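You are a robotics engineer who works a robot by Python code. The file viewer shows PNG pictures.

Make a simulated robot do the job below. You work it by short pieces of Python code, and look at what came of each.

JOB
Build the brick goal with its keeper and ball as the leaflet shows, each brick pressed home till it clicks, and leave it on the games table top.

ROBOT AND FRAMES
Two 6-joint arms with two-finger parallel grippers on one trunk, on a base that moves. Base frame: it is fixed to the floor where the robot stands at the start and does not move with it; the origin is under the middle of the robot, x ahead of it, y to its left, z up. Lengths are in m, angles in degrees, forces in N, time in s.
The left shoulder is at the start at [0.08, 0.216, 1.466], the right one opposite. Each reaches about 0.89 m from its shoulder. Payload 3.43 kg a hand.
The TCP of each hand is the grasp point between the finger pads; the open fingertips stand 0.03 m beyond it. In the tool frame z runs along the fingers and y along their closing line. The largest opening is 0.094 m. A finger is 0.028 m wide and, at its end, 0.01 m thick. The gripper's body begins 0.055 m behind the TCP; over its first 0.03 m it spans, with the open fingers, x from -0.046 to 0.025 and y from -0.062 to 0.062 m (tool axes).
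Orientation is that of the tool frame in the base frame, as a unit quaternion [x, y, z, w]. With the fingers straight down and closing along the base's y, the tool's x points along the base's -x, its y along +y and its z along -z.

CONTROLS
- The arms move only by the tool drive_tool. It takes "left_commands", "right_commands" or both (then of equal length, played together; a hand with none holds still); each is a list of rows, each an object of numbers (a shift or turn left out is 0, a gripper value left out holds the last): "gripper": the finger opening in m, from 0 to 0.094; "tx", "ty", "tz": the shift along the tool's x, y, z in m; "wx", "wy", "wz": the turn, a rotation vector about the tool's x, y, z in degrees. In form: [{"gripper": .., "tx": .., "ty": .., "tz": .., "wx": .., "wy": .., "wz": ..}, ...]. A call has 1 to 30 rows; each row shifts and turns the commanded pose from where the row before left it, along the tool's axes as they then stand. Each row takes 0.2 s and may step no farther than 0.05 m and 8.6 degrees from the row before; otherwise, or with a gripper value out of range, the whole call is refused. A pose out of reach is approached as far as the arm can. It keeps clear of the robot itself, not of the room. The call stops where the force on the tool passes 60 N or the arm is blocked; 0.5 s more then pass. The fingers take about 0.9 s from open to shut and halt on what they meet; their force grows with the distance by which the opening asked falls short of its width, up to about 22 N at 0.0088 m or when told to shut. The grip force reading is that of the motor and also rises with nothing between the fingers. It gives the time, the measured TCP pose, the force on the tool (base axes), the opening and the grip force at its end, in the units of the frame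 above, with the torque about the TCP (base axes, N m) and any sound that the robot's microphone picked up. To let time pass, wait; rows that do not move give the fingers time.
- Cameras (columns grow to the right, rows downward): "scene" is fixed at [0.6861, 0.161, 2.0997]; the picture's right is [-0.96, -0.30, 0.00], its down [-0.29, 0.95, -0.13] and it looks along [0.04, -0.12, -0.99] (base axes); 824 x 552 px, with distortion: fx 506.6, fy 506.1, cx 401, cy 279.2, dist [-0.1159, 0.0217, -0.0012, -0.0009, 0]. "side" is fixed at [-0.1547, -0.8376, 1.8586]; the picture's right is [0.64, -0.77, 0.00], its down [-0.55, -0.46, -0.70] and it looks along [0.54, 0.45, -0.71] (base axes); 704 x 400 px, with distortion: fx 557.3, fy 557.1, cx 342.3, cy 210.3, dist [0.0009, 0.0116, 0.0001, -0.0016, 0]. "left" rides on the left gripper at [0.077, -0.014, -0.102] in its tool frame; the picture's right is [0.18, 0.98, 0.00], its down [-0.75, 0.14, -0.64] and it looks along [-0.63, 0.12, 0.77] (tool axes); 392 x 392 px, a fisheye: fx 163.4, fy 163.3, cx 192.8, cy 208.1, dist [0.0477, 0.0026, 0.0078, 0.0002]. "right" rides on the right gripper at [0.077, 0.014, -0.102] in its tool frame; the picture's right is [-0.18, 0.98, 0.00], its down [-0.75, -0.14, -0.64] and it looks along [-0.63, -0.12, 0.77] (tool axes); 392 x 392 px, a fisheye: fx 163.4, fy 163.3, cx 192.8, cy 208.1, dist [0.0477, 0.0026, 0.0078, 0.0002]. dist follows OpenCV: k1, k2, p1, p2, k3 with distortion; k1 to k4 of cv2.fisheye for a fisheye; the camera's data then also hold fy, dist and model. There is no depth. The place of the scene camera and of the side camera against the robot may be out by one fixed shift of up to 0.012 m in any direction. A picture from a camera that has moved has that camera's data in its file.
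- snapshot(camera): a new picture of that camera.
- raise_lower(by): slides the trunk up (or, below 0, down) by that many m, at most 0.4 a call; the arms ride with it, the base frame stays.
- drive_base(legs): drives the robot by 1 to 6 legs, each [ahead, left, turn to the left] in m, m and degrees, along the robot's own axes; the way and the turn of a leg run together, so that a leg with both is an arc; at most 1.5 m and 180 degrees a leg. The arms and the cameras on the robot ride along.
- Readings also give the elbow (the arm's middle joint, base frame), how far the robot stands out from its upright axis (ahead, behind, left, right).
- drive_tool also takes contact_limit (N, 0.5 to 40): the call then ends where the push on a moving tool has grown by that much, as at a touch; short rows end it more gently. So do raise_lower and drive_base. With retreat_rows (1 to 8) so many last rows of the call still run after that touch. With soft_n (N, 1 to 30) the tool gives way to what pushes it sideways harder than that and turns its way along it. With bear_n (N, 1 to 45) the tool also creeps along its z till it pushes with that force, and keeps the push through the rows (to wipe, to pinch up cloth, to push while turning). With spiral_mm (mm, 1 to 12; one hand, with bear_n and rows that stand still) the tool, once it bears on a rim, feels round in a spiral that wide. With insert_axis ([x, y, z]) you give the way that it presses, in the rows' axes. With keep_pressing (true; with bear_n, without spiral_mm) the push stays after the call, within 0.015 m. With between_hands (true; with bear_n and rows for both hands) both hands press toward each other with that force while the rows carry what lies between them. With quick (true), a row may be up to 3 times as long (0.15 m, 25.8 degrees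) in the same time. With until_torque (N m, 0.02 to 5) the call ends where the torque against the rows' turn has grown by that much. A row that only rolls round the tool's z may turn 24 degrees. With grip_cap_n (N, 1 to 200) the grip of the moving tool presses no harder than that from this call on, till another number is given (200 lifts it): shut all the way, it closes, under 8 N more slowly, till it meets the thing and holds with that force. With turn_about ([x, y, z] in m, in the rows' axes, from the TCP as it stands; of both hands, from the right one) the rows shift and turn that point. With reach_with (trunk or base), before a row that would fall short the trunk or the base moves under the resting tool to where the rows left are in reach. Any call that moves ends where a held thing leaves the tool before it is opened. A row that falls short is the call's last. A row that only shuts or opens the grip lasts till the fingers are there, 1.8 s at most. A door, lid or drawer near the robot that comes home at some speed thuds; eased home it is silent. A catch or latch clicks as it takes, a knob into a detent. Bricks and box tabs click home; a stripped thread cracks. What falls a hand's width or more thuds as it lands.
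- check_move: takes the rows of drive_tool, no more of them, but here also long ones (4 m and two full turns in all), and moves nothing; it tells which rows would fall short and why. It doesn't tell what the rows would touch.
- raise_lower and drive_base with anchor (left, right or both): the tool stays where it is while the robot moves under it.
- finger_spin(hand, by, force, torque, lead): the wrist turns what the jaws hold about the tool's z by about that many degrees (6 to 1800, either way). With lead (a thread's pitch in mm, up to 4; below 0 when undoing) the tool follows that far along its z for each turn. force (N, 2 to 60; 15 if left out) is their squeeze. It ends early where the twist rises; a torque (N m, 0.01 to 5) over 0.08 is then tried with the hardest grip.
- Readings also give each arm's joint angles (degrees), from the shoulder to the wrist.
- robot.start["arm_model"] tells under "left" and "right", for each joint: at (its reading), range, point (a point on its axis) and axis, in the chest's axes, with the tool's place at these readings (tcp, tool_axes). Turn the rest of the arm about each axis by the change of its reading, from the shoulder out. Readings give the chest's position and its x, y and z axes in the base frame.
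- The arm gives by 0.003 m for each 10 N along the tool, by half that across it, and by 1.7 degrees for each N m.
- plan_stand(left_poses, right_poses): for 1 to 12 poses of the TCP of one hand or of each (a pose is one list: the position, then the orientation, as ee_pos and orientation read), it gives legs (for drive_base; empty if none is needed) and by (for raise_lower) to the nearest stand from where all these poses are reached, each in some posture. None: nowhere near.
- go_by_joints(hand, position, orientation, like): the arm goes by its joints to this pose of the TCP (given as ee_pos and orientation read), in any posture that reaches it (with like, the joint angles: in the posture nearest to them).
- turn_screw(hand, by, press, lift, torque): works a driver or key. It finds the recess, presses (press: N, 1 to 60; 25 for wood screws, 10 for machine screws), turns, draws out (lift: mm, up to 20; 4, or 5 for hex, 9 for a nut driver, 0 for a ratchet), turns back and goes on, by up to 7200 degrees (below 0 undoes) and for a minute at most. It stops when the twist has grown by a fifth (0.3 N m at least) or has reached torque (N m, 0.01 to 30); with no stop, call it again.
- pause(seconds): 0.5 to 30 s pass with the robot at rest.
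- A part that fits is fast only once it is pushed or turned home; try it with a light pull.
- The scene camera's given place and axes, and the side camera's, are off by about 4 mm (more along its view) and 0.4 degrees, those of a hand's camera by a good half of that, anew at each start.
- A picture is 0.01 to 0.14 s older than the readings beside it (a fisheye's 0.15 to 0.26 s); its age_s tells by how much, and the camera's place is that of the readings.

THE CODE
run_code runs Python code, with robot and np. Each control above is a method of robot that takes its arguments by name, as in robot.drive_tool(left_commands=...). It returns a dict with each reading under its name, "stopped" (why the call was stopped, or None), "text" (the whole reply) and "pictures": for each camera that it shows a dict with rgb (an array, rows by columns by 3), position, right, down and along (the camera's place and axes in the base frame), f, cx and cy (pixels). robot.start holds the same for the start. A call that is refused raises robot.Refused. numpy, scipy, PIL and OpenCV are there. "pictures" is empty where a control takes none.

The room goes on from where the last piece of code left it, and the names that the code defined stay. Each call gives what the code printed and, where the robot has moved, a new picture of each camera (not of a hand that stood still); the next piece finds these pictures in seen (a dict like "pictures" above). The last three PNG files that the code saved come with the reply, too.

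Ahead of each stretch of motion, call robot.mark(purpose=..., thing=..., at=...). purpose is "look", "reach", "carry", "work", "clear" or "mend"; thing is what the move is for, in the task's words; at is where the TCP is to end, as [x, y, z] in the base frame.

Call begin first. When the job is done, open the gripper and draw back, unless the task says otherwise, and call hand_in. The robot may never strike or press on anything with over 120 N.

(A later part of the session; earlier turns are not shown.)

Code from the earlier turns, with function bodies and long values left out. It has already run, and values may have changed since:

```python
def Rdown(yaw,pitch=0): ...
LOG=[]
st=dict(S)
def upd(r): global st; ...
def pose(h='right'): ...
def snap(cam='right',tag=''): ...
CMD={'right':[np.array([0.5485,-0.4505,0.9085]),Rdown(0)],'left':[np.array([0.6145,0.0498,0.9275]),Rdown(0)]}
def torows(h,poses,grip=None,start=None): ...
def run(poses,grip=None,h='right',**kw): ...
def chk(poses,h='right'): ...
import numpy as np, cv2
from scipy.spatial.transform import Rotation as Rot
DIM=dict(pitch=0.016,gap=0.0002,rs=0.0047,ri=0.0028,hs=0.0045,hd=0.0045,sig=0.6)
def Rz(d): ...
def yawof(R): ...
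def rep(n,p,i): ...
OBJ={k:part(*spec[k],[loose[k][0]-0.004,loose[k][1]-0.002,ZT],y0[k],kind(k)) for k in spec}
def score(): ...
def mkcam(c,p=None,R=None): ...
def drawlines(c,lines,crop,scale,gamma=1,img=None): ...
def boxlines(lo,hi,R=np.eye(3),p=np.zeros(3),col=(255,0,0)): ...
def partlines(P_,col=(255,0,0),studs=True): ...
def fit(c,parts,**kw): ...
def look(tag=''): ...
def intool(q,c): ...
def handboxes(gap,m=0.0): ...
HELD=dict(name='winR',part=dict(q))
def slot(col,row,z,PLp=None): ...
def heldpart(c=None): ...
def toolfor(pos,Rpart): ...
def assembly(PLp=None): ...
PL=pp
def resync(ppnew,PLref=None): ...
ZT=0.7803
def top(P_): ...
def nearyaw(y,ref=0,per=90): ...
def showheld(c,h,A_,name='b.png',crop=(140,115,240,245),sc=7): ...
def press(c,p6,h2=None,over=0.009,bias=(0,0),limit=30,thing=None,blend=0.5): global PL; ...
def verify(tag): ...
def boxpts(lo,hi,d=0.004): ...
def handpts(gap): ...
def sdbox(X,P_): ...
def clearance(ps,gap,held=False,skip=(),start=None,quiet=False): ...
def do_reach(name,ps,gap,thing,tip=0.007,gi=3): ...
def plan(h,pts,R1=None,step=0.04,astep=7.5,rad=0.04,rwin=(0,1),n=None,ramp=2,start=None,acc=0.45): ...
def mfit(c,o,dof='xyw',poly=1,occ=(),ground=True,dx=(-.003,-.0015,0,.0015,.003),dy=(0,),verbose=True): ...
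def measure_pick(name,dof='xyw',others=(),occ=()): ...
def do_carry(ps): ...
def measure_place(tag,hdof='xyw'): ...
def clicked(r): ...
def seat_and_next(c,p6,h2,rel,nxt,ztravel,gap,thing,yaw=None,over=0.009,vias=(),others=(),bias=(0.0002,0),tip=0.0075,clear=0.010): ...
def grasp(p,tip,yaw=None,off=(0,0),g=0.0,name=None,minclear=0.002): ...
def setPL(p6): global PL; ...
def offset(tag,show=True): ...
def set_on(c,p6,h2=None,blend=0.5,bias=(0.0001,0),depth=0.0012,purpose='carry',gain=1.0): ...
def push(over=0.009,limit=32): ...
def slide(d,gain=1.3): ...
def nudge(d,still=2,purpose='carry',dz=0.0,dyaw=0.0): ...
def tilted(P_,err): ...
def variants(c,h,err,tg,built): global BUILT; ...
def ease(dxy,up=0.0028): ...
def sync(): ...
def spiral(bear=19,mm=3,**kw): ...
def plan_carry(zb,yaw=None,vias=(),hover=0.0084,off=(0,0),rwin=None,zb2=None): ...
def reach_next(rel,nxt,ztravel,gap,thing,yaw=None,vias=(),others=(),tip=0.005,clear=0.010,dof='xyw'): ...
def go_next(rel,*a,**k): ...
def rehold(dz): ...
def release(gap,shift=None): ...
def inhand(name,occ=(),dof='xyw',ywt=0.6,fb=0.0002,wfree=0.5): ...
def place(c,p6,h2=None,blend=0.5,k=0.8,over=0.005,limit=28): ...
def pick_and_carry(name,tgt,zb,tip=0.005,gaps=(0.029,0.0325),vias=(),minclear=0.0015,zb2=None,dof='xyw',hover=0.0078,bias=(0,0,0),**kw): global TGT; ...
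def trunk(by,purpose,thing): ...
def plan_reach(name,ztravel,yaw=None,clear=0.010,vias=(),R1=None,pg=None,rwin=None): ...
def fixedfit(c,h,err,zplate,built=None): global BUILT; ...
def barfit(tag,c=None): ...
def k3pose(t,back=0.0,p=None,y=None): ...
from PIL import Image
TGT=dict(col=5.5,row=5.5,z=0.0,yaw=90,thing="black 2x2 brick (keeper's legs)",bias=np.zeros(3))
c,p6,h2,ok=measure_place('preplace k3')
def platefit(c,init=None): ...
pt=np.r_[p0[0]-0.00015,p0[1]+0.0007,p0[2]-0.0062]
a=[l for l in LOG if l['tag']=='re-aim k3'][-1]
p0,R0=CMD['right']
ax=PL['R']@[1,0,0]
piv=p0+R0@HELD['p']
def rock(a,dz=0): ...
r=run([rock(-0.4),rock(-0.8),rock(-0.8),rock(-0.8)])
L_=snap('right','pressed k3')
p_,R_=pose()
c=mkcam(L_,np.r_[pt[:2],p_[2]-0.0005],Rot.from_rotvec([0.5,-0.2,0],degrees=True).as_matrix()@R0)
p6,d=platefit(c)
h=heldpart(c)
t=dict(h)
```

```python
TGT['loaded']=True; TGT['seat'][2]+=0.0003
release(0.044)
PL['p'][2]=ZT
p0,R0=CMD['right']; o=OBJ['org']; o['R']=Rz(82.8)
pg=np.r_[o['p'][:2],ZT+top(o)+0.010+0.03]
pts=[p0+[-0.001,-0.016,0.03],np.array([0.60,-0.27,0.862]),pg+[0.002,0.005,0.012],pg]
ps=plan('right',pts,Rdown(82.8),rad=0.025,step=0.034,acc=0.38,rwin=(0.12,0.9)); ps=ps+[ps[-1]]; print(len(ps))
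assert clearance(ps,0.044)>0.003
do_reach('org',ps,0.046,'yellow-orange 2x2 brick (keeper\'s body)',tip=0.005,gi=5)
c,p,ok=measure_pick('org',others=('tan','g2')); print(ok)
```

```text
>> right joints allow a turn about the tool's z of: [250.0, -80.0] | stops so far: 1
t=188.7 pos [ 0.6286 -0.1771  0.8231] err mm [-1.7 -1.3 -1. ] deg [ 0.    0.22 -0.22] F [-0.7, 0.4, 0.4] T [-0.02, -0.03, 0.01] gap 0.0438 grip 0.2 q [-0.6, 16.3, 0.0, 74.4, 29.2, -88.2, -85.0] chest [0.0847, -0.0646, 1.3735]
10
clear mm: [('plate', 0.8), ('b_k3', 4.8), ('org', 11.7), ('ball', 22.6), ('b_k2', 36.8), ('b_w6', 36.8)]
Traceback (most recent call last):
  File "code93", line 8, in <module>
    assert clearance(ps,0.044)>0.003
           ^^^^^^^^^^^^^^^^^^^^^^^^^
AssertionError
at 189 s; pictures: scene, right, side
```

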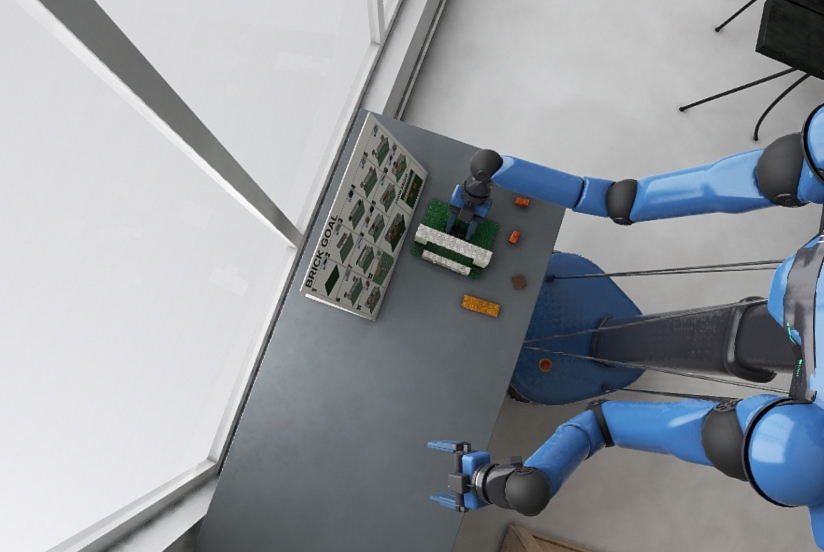

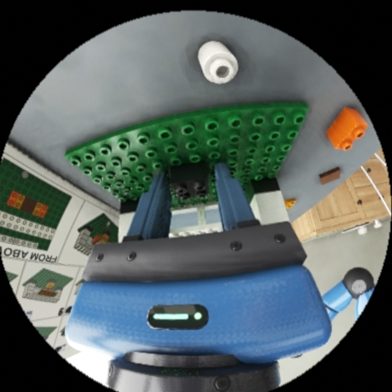

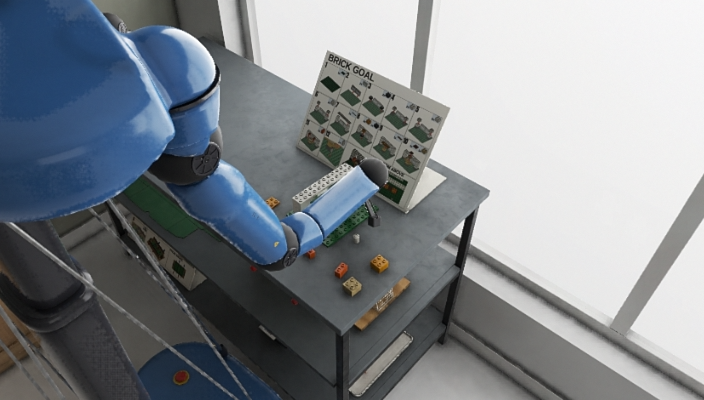

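```python
do_reach('org',ps,0.046,'yellow-orange 2x2 brick (keeper\'s body)',tip=0.005,gi=5)
c,p,ok=measure_pick('org',others=('tan','g2')); print(ok)
```

```text
>> right joints allow a turn about the tool's z of: [260.0, -70.0] | stops so far: 1
t=190.9 pos [ 0.5628 -0.3565  0.8441] err mm [-0.6 -2.1  0.2] deg [ 0.4  -0.11 -0.02] F [0.3, -0.5, 0.3] T [0.01, 0.02, 0.06] gap 0.0456 grip 0.1 q [10.8, 7.7, 0.0, 94.2, 0.4, -101.9, -93.6] chest [0.0849, -0.0647, 1.3737]
pose err [-1.02 -2.48 -0.5   0.42 -0.12  0.03]
org p [ 566.01 -352.91  780.3 ] yaw 82.81 tilt [0. 0.] res 3.66 sd [0.06 0.08 0.29] last 0.02
   free z p [ 565.98 -353.    780.48] yaw 82.81 tilt [0. 0.] res 3.64 sd [0.14 0.35 0.29 0.67] last 0.04
shift mm 3.0
  tan p [ 470.7  -344.82  780.3 ] yaw -6.6 tilt [0. 0.] res 3.87 sd [0.05 0.06 0.21] last 0.0
  g2 p [ 491.6  -295.12  780.3 ] yaw 5.28 tilt [0. 0.] res 2.27 sd [0.09 0.15 0.67] last 0.01
True
at 191 s; pictures: scene, right, side, a.png
```

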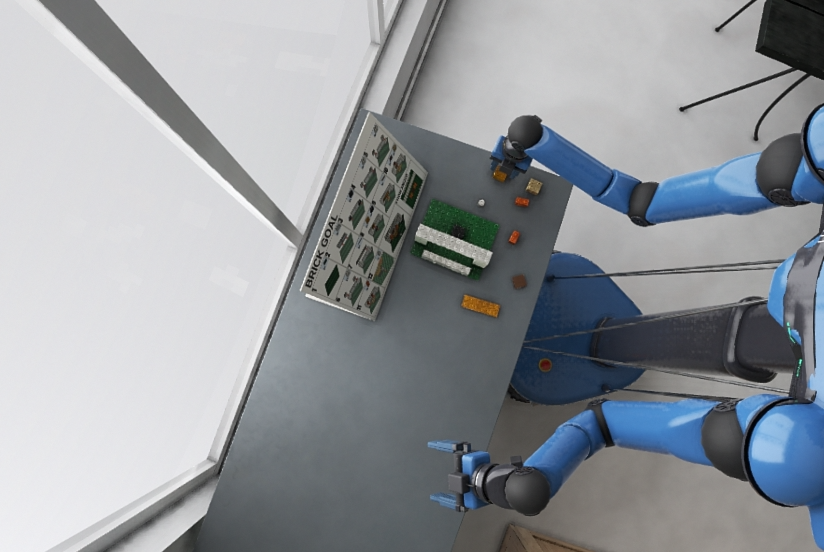

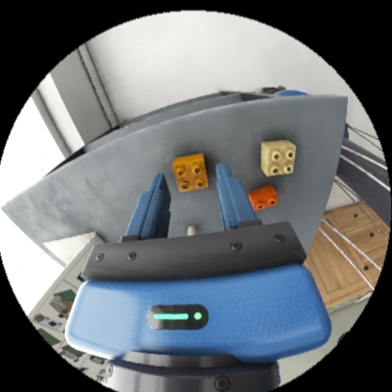

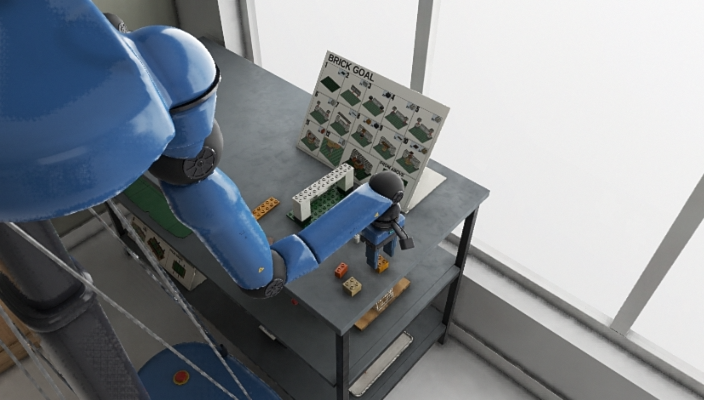

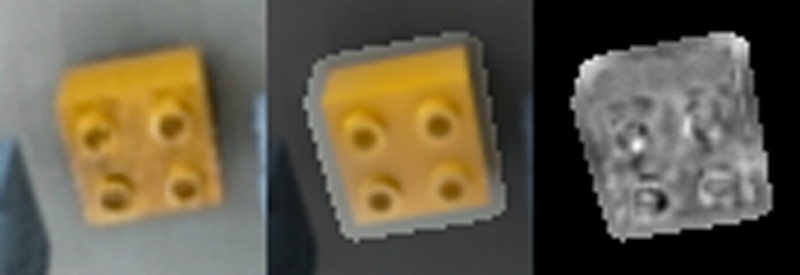

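```python
c,p6,h2,ok=pick_and_carry('org',dict(col=5.5,row=5.5,z=0.0192,yaw=90,thing="yellow-orange 2x2 brick (keeper's body)"),ZT+0.044,tip=0.005,bias=(-0.0002,0.0002,0)); print(ok)
```

```text
clear mm: [('org', 6.2), ('g2', 40.6), ('tan', 42.8), ('ball', 74.9), ('g1', 113.3), ('plate', 115.3)]
  >> right joints allow a turn about the tool's z of: [260.0, -80.0] | stops so far: 1
t=192.9 pos [ 0.5627 -0.3534  0.8145] err mm [-3.3 -0.5 -0.8] deg [ 0.08 -0.09 -0.02] F [0.5, 0.4, 0.5] T [0.0, -0.02, 0.0] gap 0.0304 grip 22.1 q [10.2, 7.7, 0.0, 89.2, 0.0, -96.7, -93.1] chest [0.0848, -0.0646, 1.3737]
pose err [-2.6   0.12 -1.1   0.1  -0.14 -0.01]
org held p [ 566.54 -352.92  780.3 ] yaw 82.49 tilt [0. 0.] res 2.57 sd [0.05 0.05 0.22] last 0.0
   free z p [ 566.85 -352.03  778.68] yaw 82.49 tilt [0. 0.] res 2.52 sd [0.11 0.28 0.22 0.49] last 0.03
dz 0.36 in tool [-0.25 -0.57 35.36] yaw vs aim -0.29
14
clear mm: [('b_k3', 3.4), ('b_bar', 18.0), ('ball', 19.9), ('plate', 22.6), ('b_w5', 36.2), ('b_w4', 36.3)]
  >> right joints allow a turn about the tool's z of: [240.0, -100.0] | stops so far: 1
t=196.0 pos [ 0.6291 -0.1635  0.8497] err mm [-2.3 -1.4  0.6] deg [ 0.41  0.23 -0.12] F [-0.1, -0.5, -0.7] T [0.0, -0.01, 0.0] gap 0.0304 grip 21.7 q [-14.2, 20.2, 0.0, 78.1, 0.4, -98.5, -71.0] chest [0.0847, -0.0645, 1.3737]
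pose err [-1.57 -0.49  0.89  0.37  0.26 -0.08]
plate6 p [ 634.72 -145.95  779.73] yaw -4.85 tilt [-0.36  0.1 ] res 6.34 sd [0.05 0.05 0.17 0.15 0.1  0.03] last 0.04
slot moved [ 1.06  0.26 -0.55] held-slot [-1.24 -0.04  8.35] n 13478
held seen-pred [ 0.   -0.21  0.  ] yaw -0.05 res 4.2
False
at 196 s; pictures: scene, right, side, a.png, c.png, b.png
```

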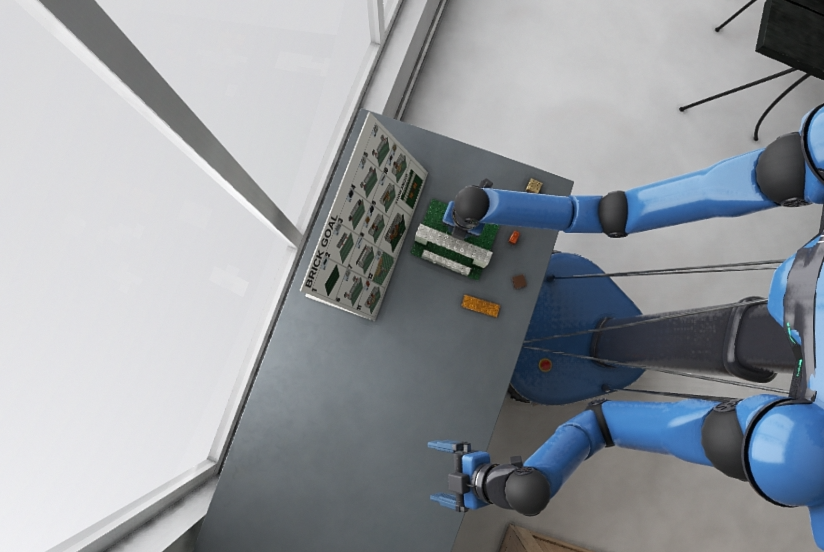

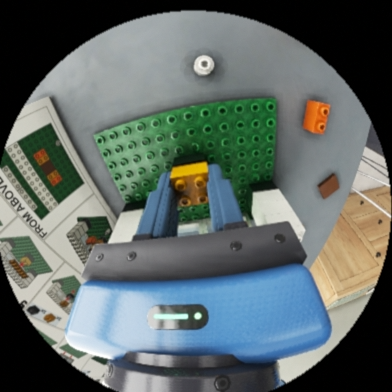

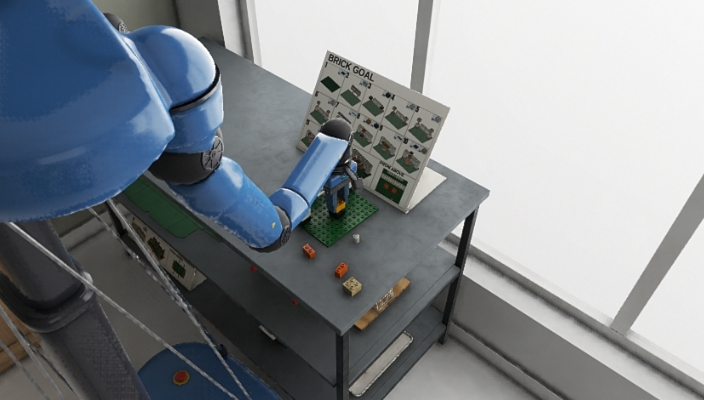

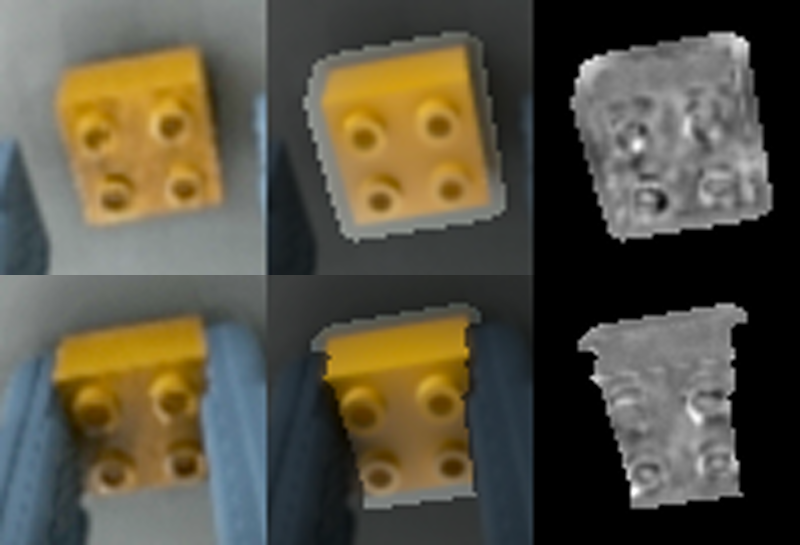

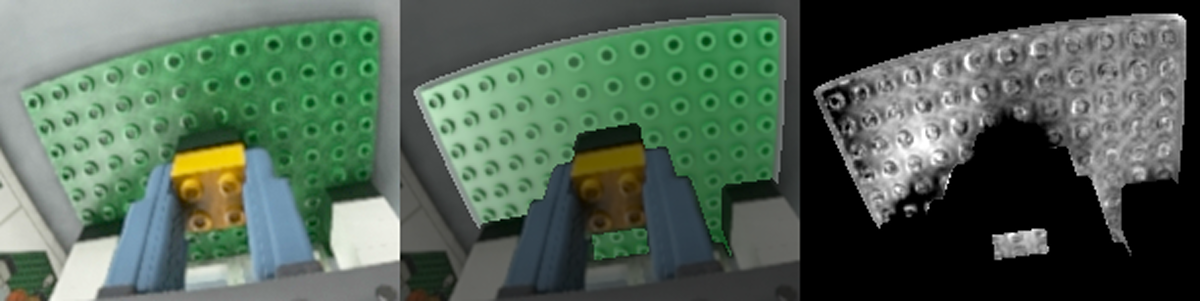

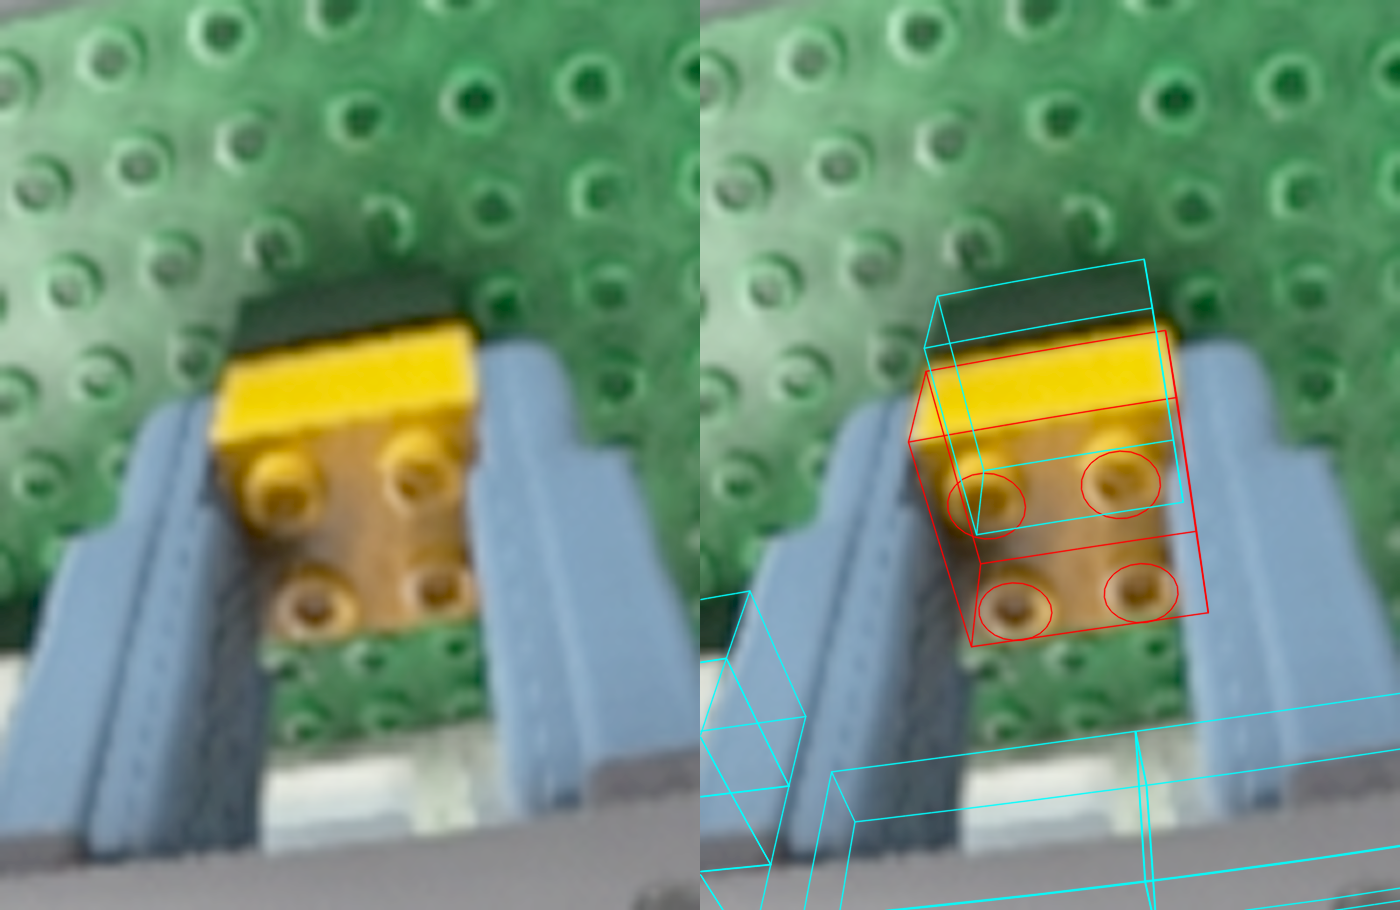

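```python
place(c,p6,h2,k=0.4)
```

```text
corr mm [ 0.74  0.17 -8.35] deg [-0.   -0.   -0.01]
  >> right joints allow a turn about the tool's z of: [240.0, -100.0] | stops so far: 1
t=196.8 pos [ 0.6292 -0.1633  0.8475] err mm [-2.9 -1.4  0.5] deg [ 0.41  0.23 -0.1 ] F [-0.1, -0.3, -0.2] T [0.0, 0.0, 0.0] gap 0.0304 grip 21.9 q [-14.2, 20.4, 0.0, 77.5, 0.4, -98.1, -71.0] chest [0.0848, -0.0645, 1.3737]
pose err [-2.3  -1.31  0.94  0.39  0.3  -0.09]
held-slot [0.01 0.41 7.33] yaw 0.02 res 6.5 n 13708
  >> right joints allow a turn about the tool's z of: [240.0, -100.0] | heard: click | stops so far: 1
t=198.2 pos [ 0.6303 -0.162   0.841 ] err mm [-1.8 -0.1  6.3] deg [ 0.25  0.07 -0.1 ] F [-2.4, -1.3, 13.9] T [0.01, 0.14, 0.03] gap 0.0304 grip 21.5 q [-14.3, 20.7, 0.0, 75.5, 0.2, -96.3, -71.0] chest [0.0828, -0.0656, 1.3728]
grip-slot [ 0.17  0.69 -0.77] seen-slot [0.04 0.19 0.05] yaw 90.08
click True
at 198 s; pictures: scene, right, side, b.png
```

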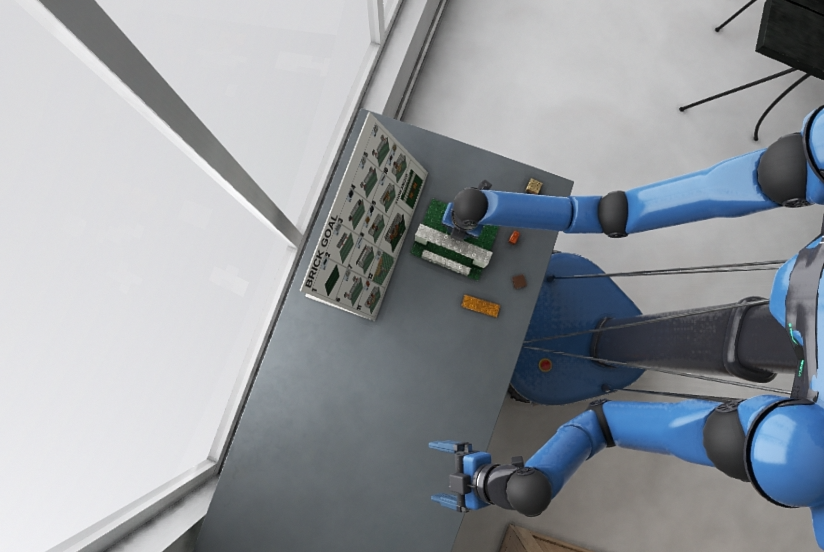

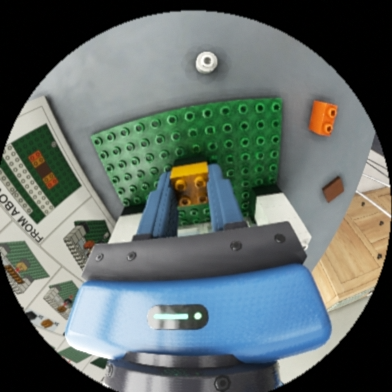

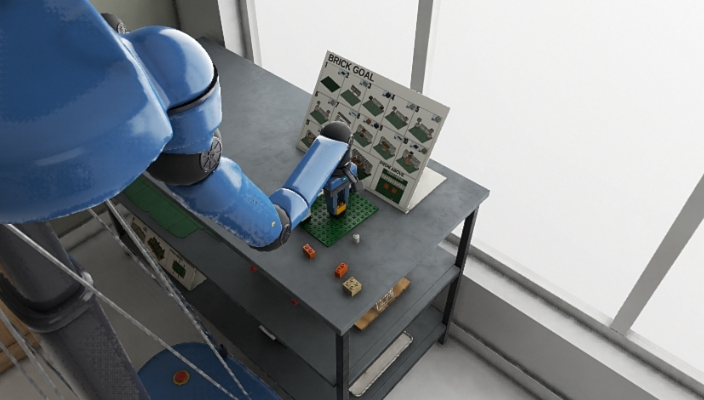

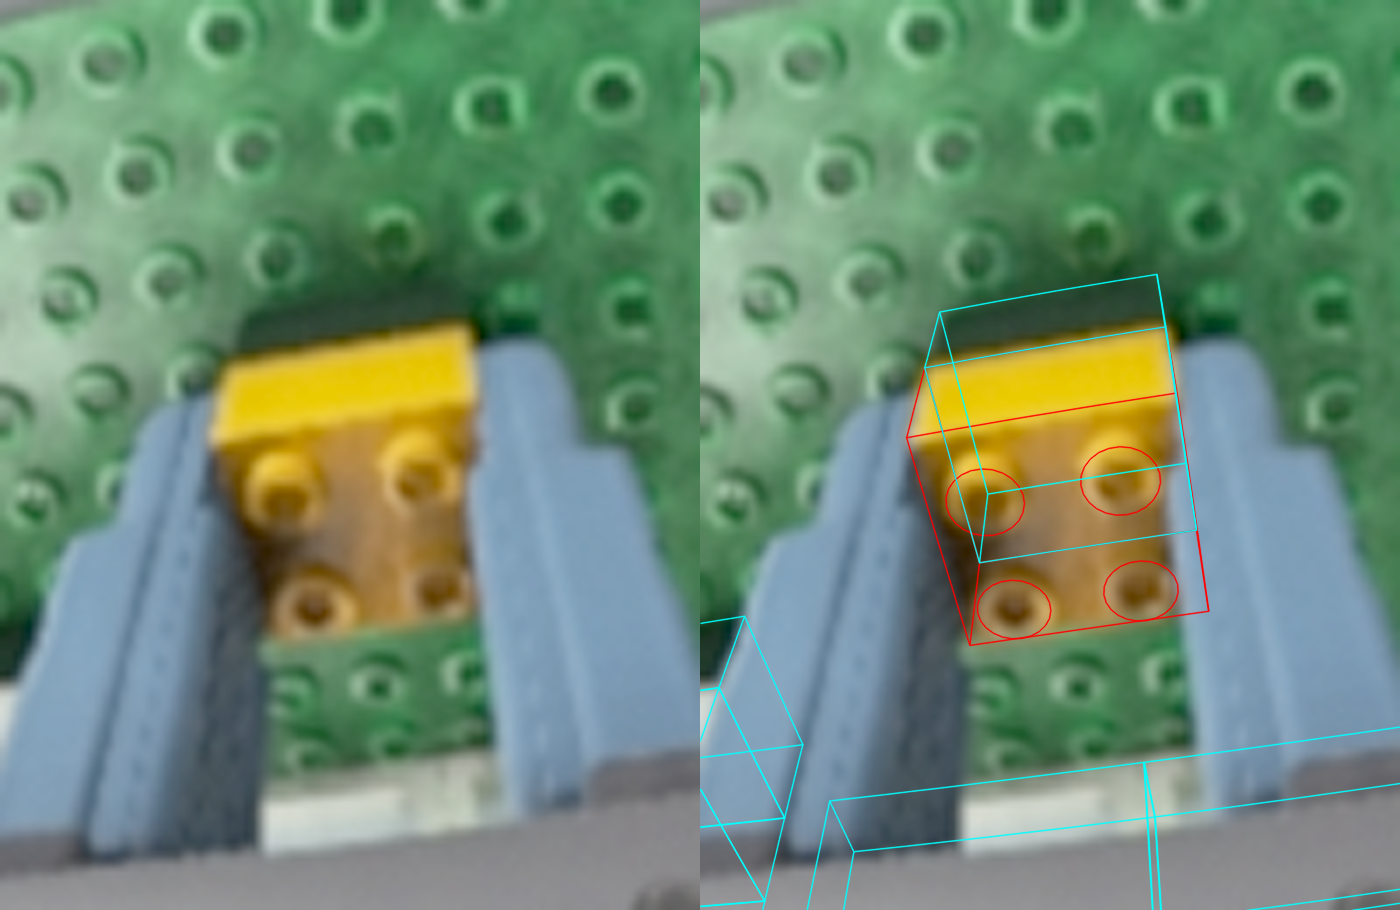

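```python
print(DIM, {k:OBJ['arms'][k] for k in('nx','ny','h','kind')})
release(0.044)
o=OBJ['arms']; o['p']=o['p']+[0.0025,0.0005,0]
ya=yawof(o['R'])+90
p0,R0=CMD['right']; pg=np.r_[o['p'][:2],ZT+top(o)+0.006+0.03]
pts=[np.r_[p0[0]-0.002,p0[1]-0.003,0.919],np.r_[0.535,-0.03,0.919],np.r_[pg[0],pg[1]+0.003,0.885],pg+[0,0,0.012],pg]
ps=plan('right',pts,Rdown(ya),rad=0.015,step=0.034,acc=0.38,rwin=(0.25,0.8)); ps=ps+[ps[-1]]*2; print(len(ps))
c1=clearance(ps,0.044); k=next(i for i,(p,_) in enumerate(ps) if p[2]>0.912)
c2=clearance(ps[k+1:],0.094,start=ps[k]); chk(ps)
```

```text
{'pitch': 0.016, 'gap': 0.0001, 'rs': 0.0046, 'ri': 0.00265, 'hs': 0.0044, 'hd': 0.0045, 'sig': 0.65} {'nx': 6, 'ny': 2, 'h': 0.0064, 'kind': 'brick'}
  >> right joints allow a turn about the tool's z of: [240.0, -100.0] | stops so far: 1
t=199.0 pos [ 0.6299 -0.1622  0.8405] err mm [-2.2 -0.3  1.1] deg [ 0.32 -0.01 -0.1 ] F [1.2, -0.7, -0.4] T [-0.01, -0.01, 0.0] gap 0.044 grip 0.1 q [-14.3, 20.2, 0.0, 76.3, 0.2, -96.5, -70.9] chest [0.0845, -0.0652, 1.3724]
17
clear mm: [('b_org', 4.5), ('b_k3', 4.9), ('arms', 6.0), ('b_bar', 13.7), ('plate', 19.8), ('b_w5', 21.1)]
clear mm: [('arms', 6.0), ('b_bar', 14.8), ('b_w5', 21.2), ('b_w4', 28.8), ('b_w3', 40.4), ('b_w1', 44.1)]
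17 rows: every row is in reach
at 199 s; pictures: scene, right, side
```

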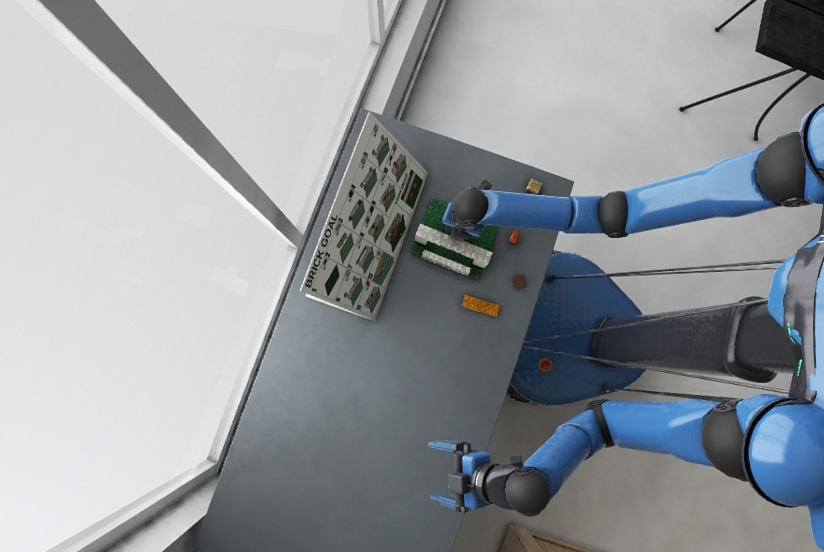

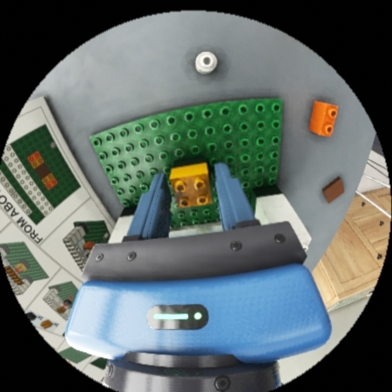

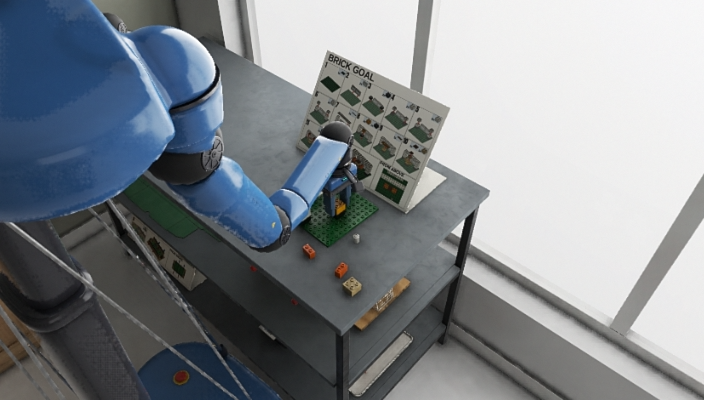

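```python
do_reach('arms',ps,0.094,"orange 2x6 plate (keeper's arms)",tip=0.0072,gi=k+1)
c,p,ok=measure_pick('arms',others=('tile',)); print(ok)
print('part rel TCP',((p['p']-CMD['right'][0])*1000).round(2))
```

```text
>> right joints allow a turn about the tool's z of: [220.0, -120.0] | stops so far: 1
t=202.5 pos [0.5168 0.007  0.8271] err mm [-1.9  0.9 -0. ] deg [0.08 0.24 0.01] F [-0.4, 0.2, -0.6] T [-0.04, -0.03, 0.01] gap 0.094 grip 0.0 q [-39.3, 15.8, 0.0, 80.4, 0.2, -96.4, -49.8] chest [0.0845, -0.0651, 1.3725]
pose err [-2.3   0.27  0.15  0.13  0.21 -0.04]
arms p [521.25   2.03 780.3 ] yaw -0.23 tilt [0. 0.] res 4.48 sd [0.05 0.06 0.12] last 0.0
   free z p [521.3    2.65 779.01] yaw -0.22 tilt [0. 0.] res 4.43 sd [0.05 0.13 0.12 0.23] last 0.01
shift mm 4.8
  tile p [441.67 -88.48 780.3 ] yaw 32.33 tilt [0. 0.] res 1.65 sd [0.1  0.1  0.23] last 0.01
True
part rel TCP [  2.55  -4.08 -46.8 ]
at 203 s; pictures: scene, right, side, a.png
```

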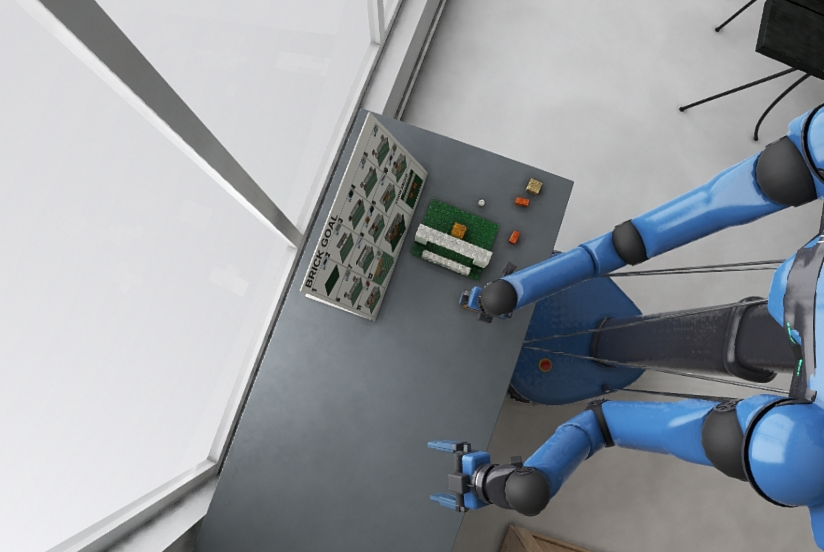

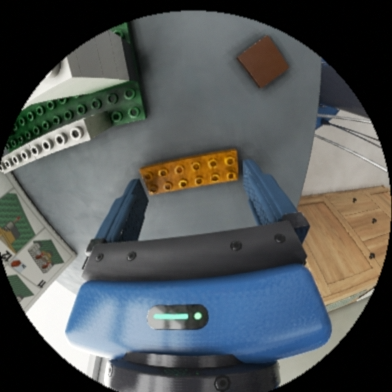

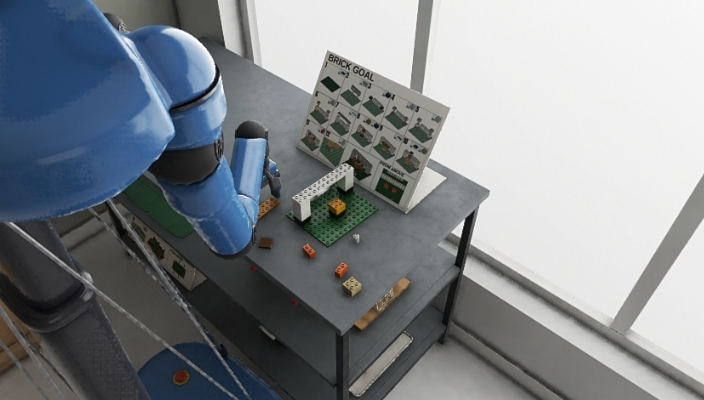

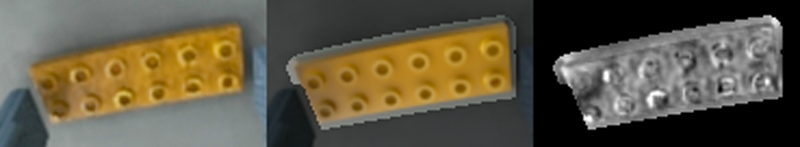

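```python
ya=yawof(p['R'])+90+0.2; R=Rdown(ya); tgt=np.array([p['p'][0]-0.0003,p['p'][1]+0.0003,0.7871+0.03])
p0=CMD['right'][0]
ps=[(np.r_[p0[:2]+(tgt-p0)[:2]*0.6,p0[2]-0.001],R),(np.r_[tgt[:2],p0[2]-0.0025],R),(np.r_[tgt[:2],p0[2]-0.004],R),(np.r_[tgt[:2],tgt[2]+0.003],R),(tgt,R),(tgt,R)]
robot.mark(purpose='reach',thing="orange 2x6 plate (keeper's arms)",at=tgt.tolist())
r=run(ps,contact_limit=4); print(r['stopped'])
c=look('around arms'); (q,),i=fit(c,[p],dof='xyzw',it=8,blur0=1,poly=2); rep('arms',q,i); print('in tool',(intool(q,c)[0]*1000).round(2))
Image.fromarray(drawlines(c,[],(110,125,290,225),8,.7)).save('b.png')
```

```text
>> right joints allow a turn about the tool's z of: [220.0, -120.0] | stops so far: 1
t=204.0 pos [0.5185 0.0023 0.8162] err mm [-2.5 -0.  -0.9] deg [0.08 0.24 0.03] F [0.3, 0.8, 0.0] T [0.01, 0.0, -0.03] gap 0.094 grip 0.0 q [-38.7, 15.9, 0.0, 78.6, 0.2, -94.6, -51.4] chest [0.0846, -0.0651, 1.3725]
None
pose err [-1.43  0.01 -0.4   0.06  0.24  0.05]
arms p [520.25   2.54 778.5 ] yaw -0.09 tilt [0. 0.] res 4.64 sd [0.05 0.14 0.23 0.11] last 0.01
in tool [-0.21  0.7  38.6 ]
at 204 s; pictures: scene, right, side, b.png
```

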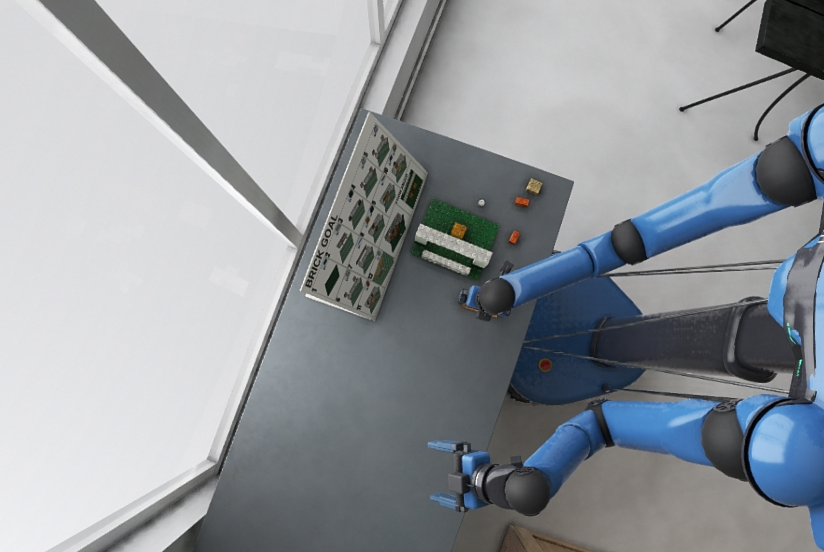

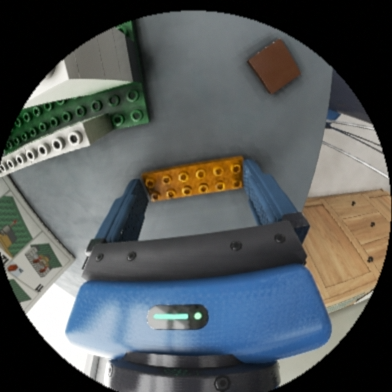

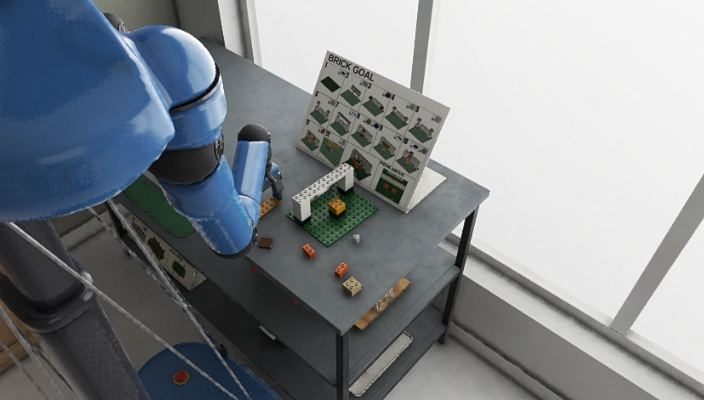

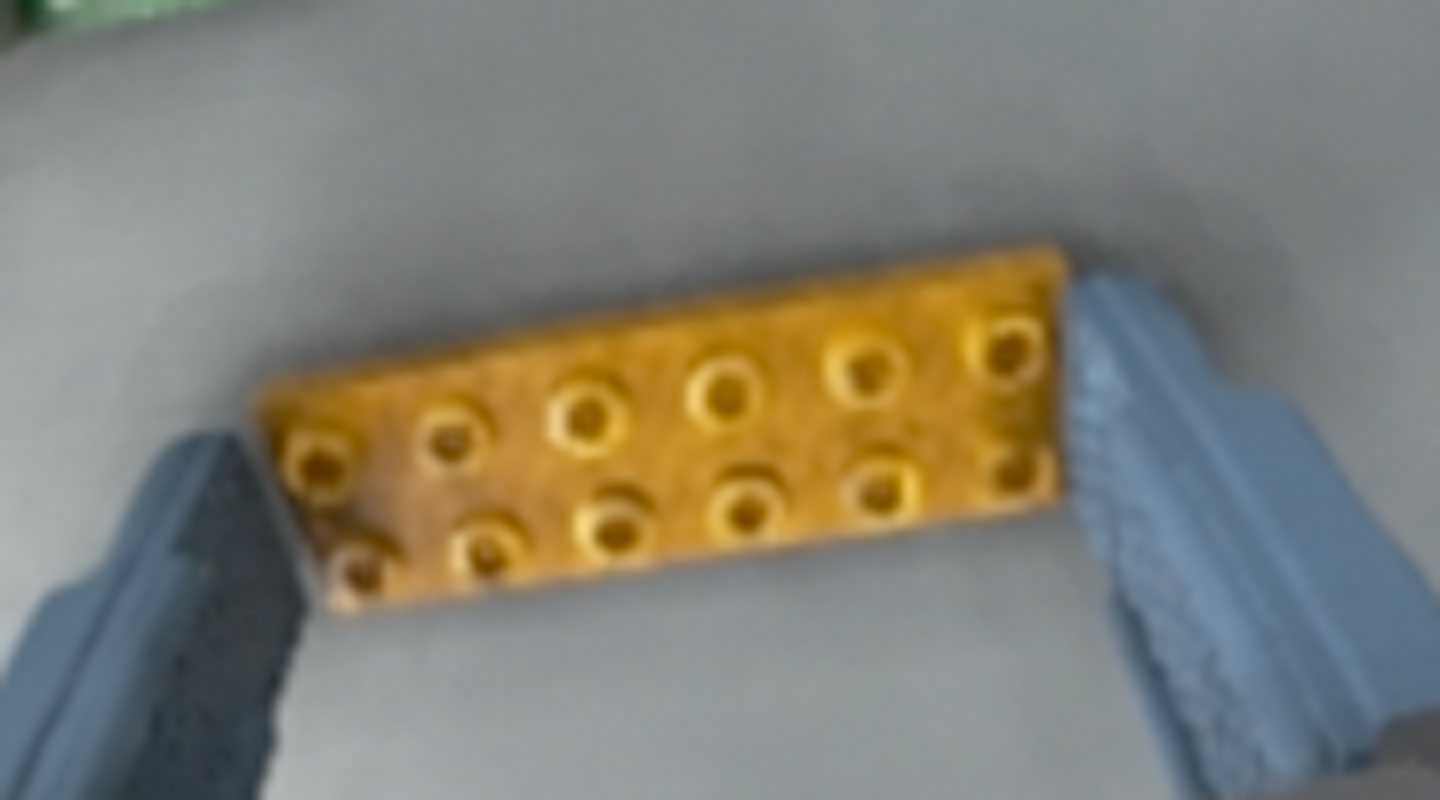

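```python
def fingerlines(c,gap):
    L=[]
    for lo,hi in handboxes(gap)[:4]: L+=boxlines(lo,hi,c['R'],c['tcp'],(255,0,0))
    return L
ca=c
l44=[l for l in LOG if l['tag']=='pre org'][-1]; c44=mkcam(l44,*l44['cmd'])
im1=drawlines(ca,fingerlines(ca,0.094)+partlines(q,(0,255,255)),(110,140,290,225),8,.7)
im2=drawlines(c44,fingerlines(c44,0.0456),(110,140,290,225),8,.7)
Image.fromarray(np.vstack([im1,im2])).save('b.png')
```

```text
at 204 s; pictures: b.png
```

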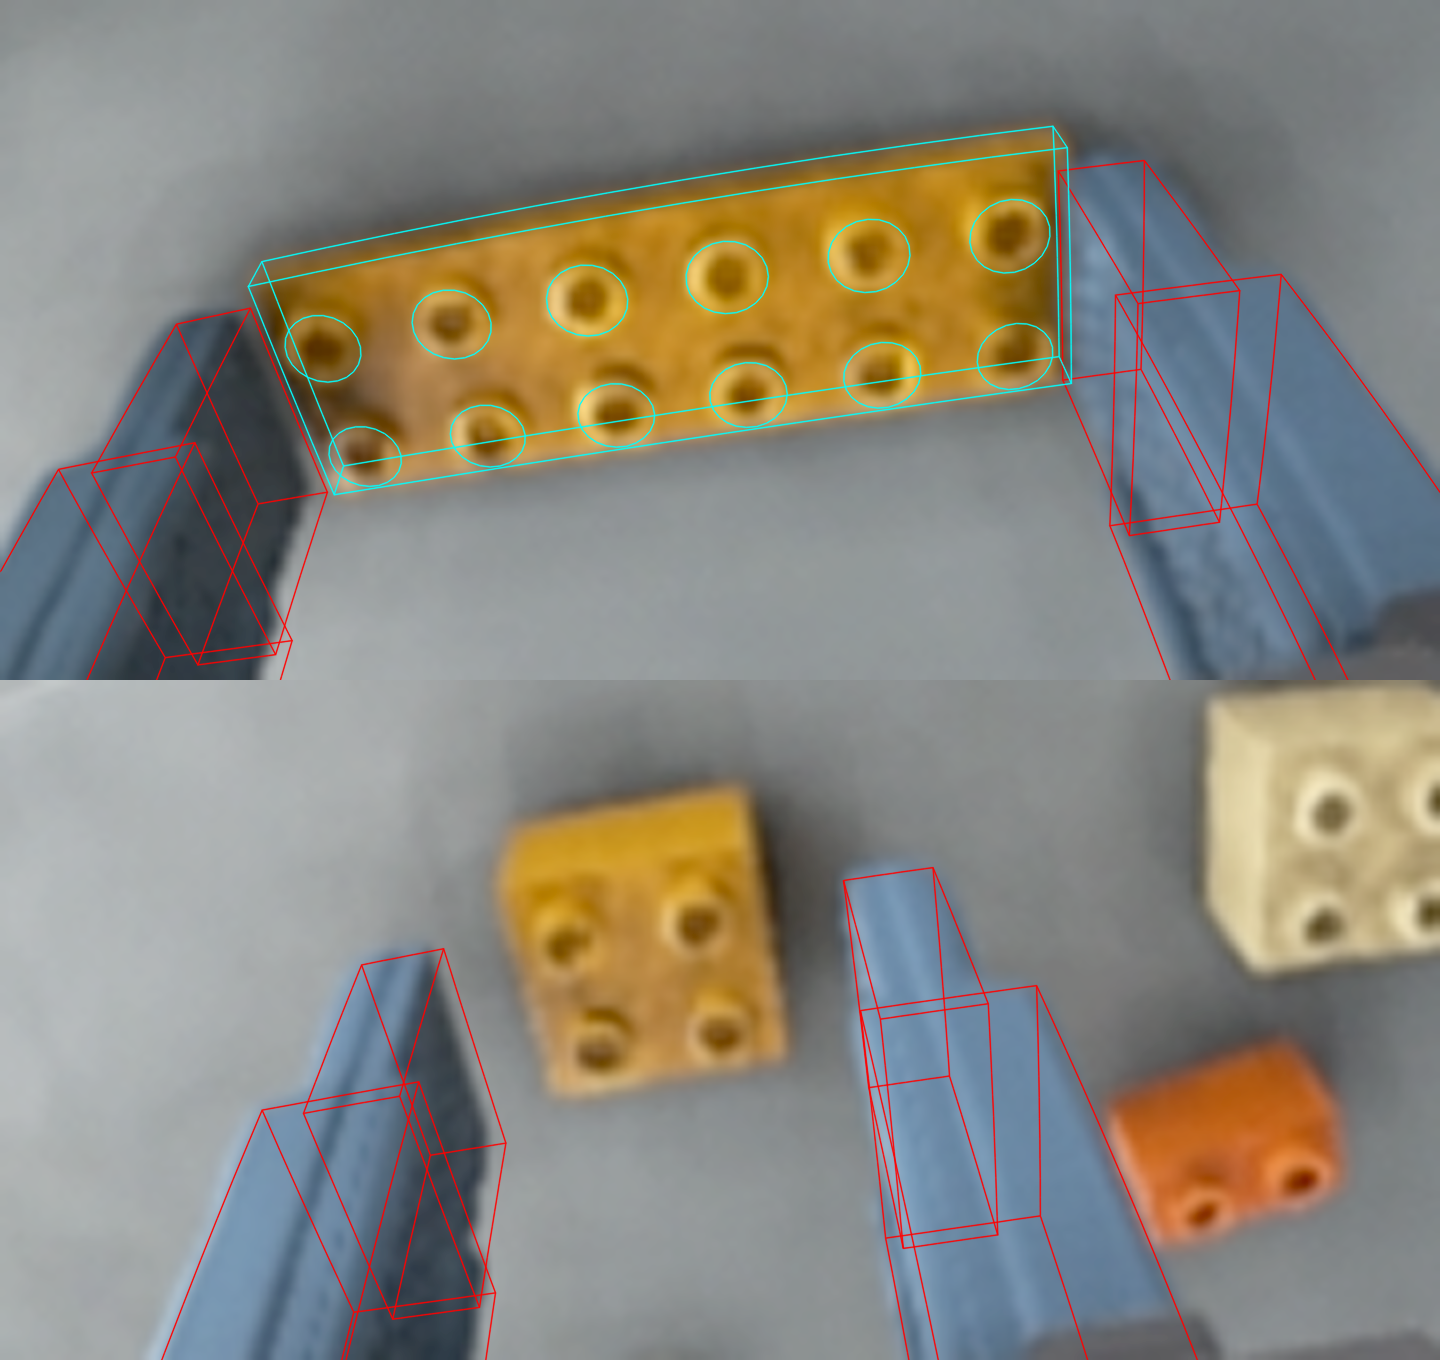

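```python
p0,R0=CMD['right']; zr0=pose()[0][2]
robot.mark(purpose='reach',thing="orange 2x6 plate (keeper's arms)",at=(p0-[0,0,0.003]).tolist())
ps=[(p0-[0.0003*min(1,k/2),0,0.0008*k],R0) for k in range(1,7)]
r=upd(robot.drive_tool(right_commands=torows('right',ps),contact_limit=2.2)); print(r['stopped']); print(r['text'][-400:])
print(pose()[0],zr0,st['right_contact_force'],st['right_torque'])
L_=snap('right','touch arms'); c=mkcam(L_,np.r_[p0[:2],p0[2]+pose()[0][2]-zr0],R0)
(q2,),i=fit(c,[q],dof='xyzw',it=8,blur0=1.5,poly=2); rep('arms',q2,i); print('in tool',(intool(q2,c)[0]*1000).round(2))
Image.fromarray(drawlines(c,[],(110,125,290,225),8,.7)).save('b.png')
```

```text
STOPPED stopped in row 4 (right hand): the force on the tool changed by as much as was asked; the commanded pose now lies on the row's line, as far along as the tool got
stopped in row 4 (right hand): the force on the tool changed by as much as was asked; the commanded pose now lies on the row's line, as far along as the tool got
5, 0.135]
robot x, y, heading: [0.0827, -0.0654, -0.1]
stands out: [0.496, 0.378, 0.505, 0.371]
chest position: [0.0845, -0.0651, 1.3724]
chest axes: [[1.0, -0.0011, -0.0001], [0.0011, 1.0, -0.0001], [0.0001, 0.0001, 1.0]]
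stops so far: 1
stopped in row 4 (right hand): the force on the tool changed by as much as was asked; the commanded pose now lies on the row's line, as far along as the tool got
[0.5176 0.0008 0.8161] 0.8162 [0.0, -0.4, 0.7] [-0.04, -0.02, 0.0]
arms p [520.87   3.52 780.63] yaw -0.16 tilt [0. 0.] res 4.45 sd [0.04 0.13 0.22 0.11] last 0.01
in tool [-1.19  0.09 36.37]
at 205 s; pictures: scene, side, b.png
```

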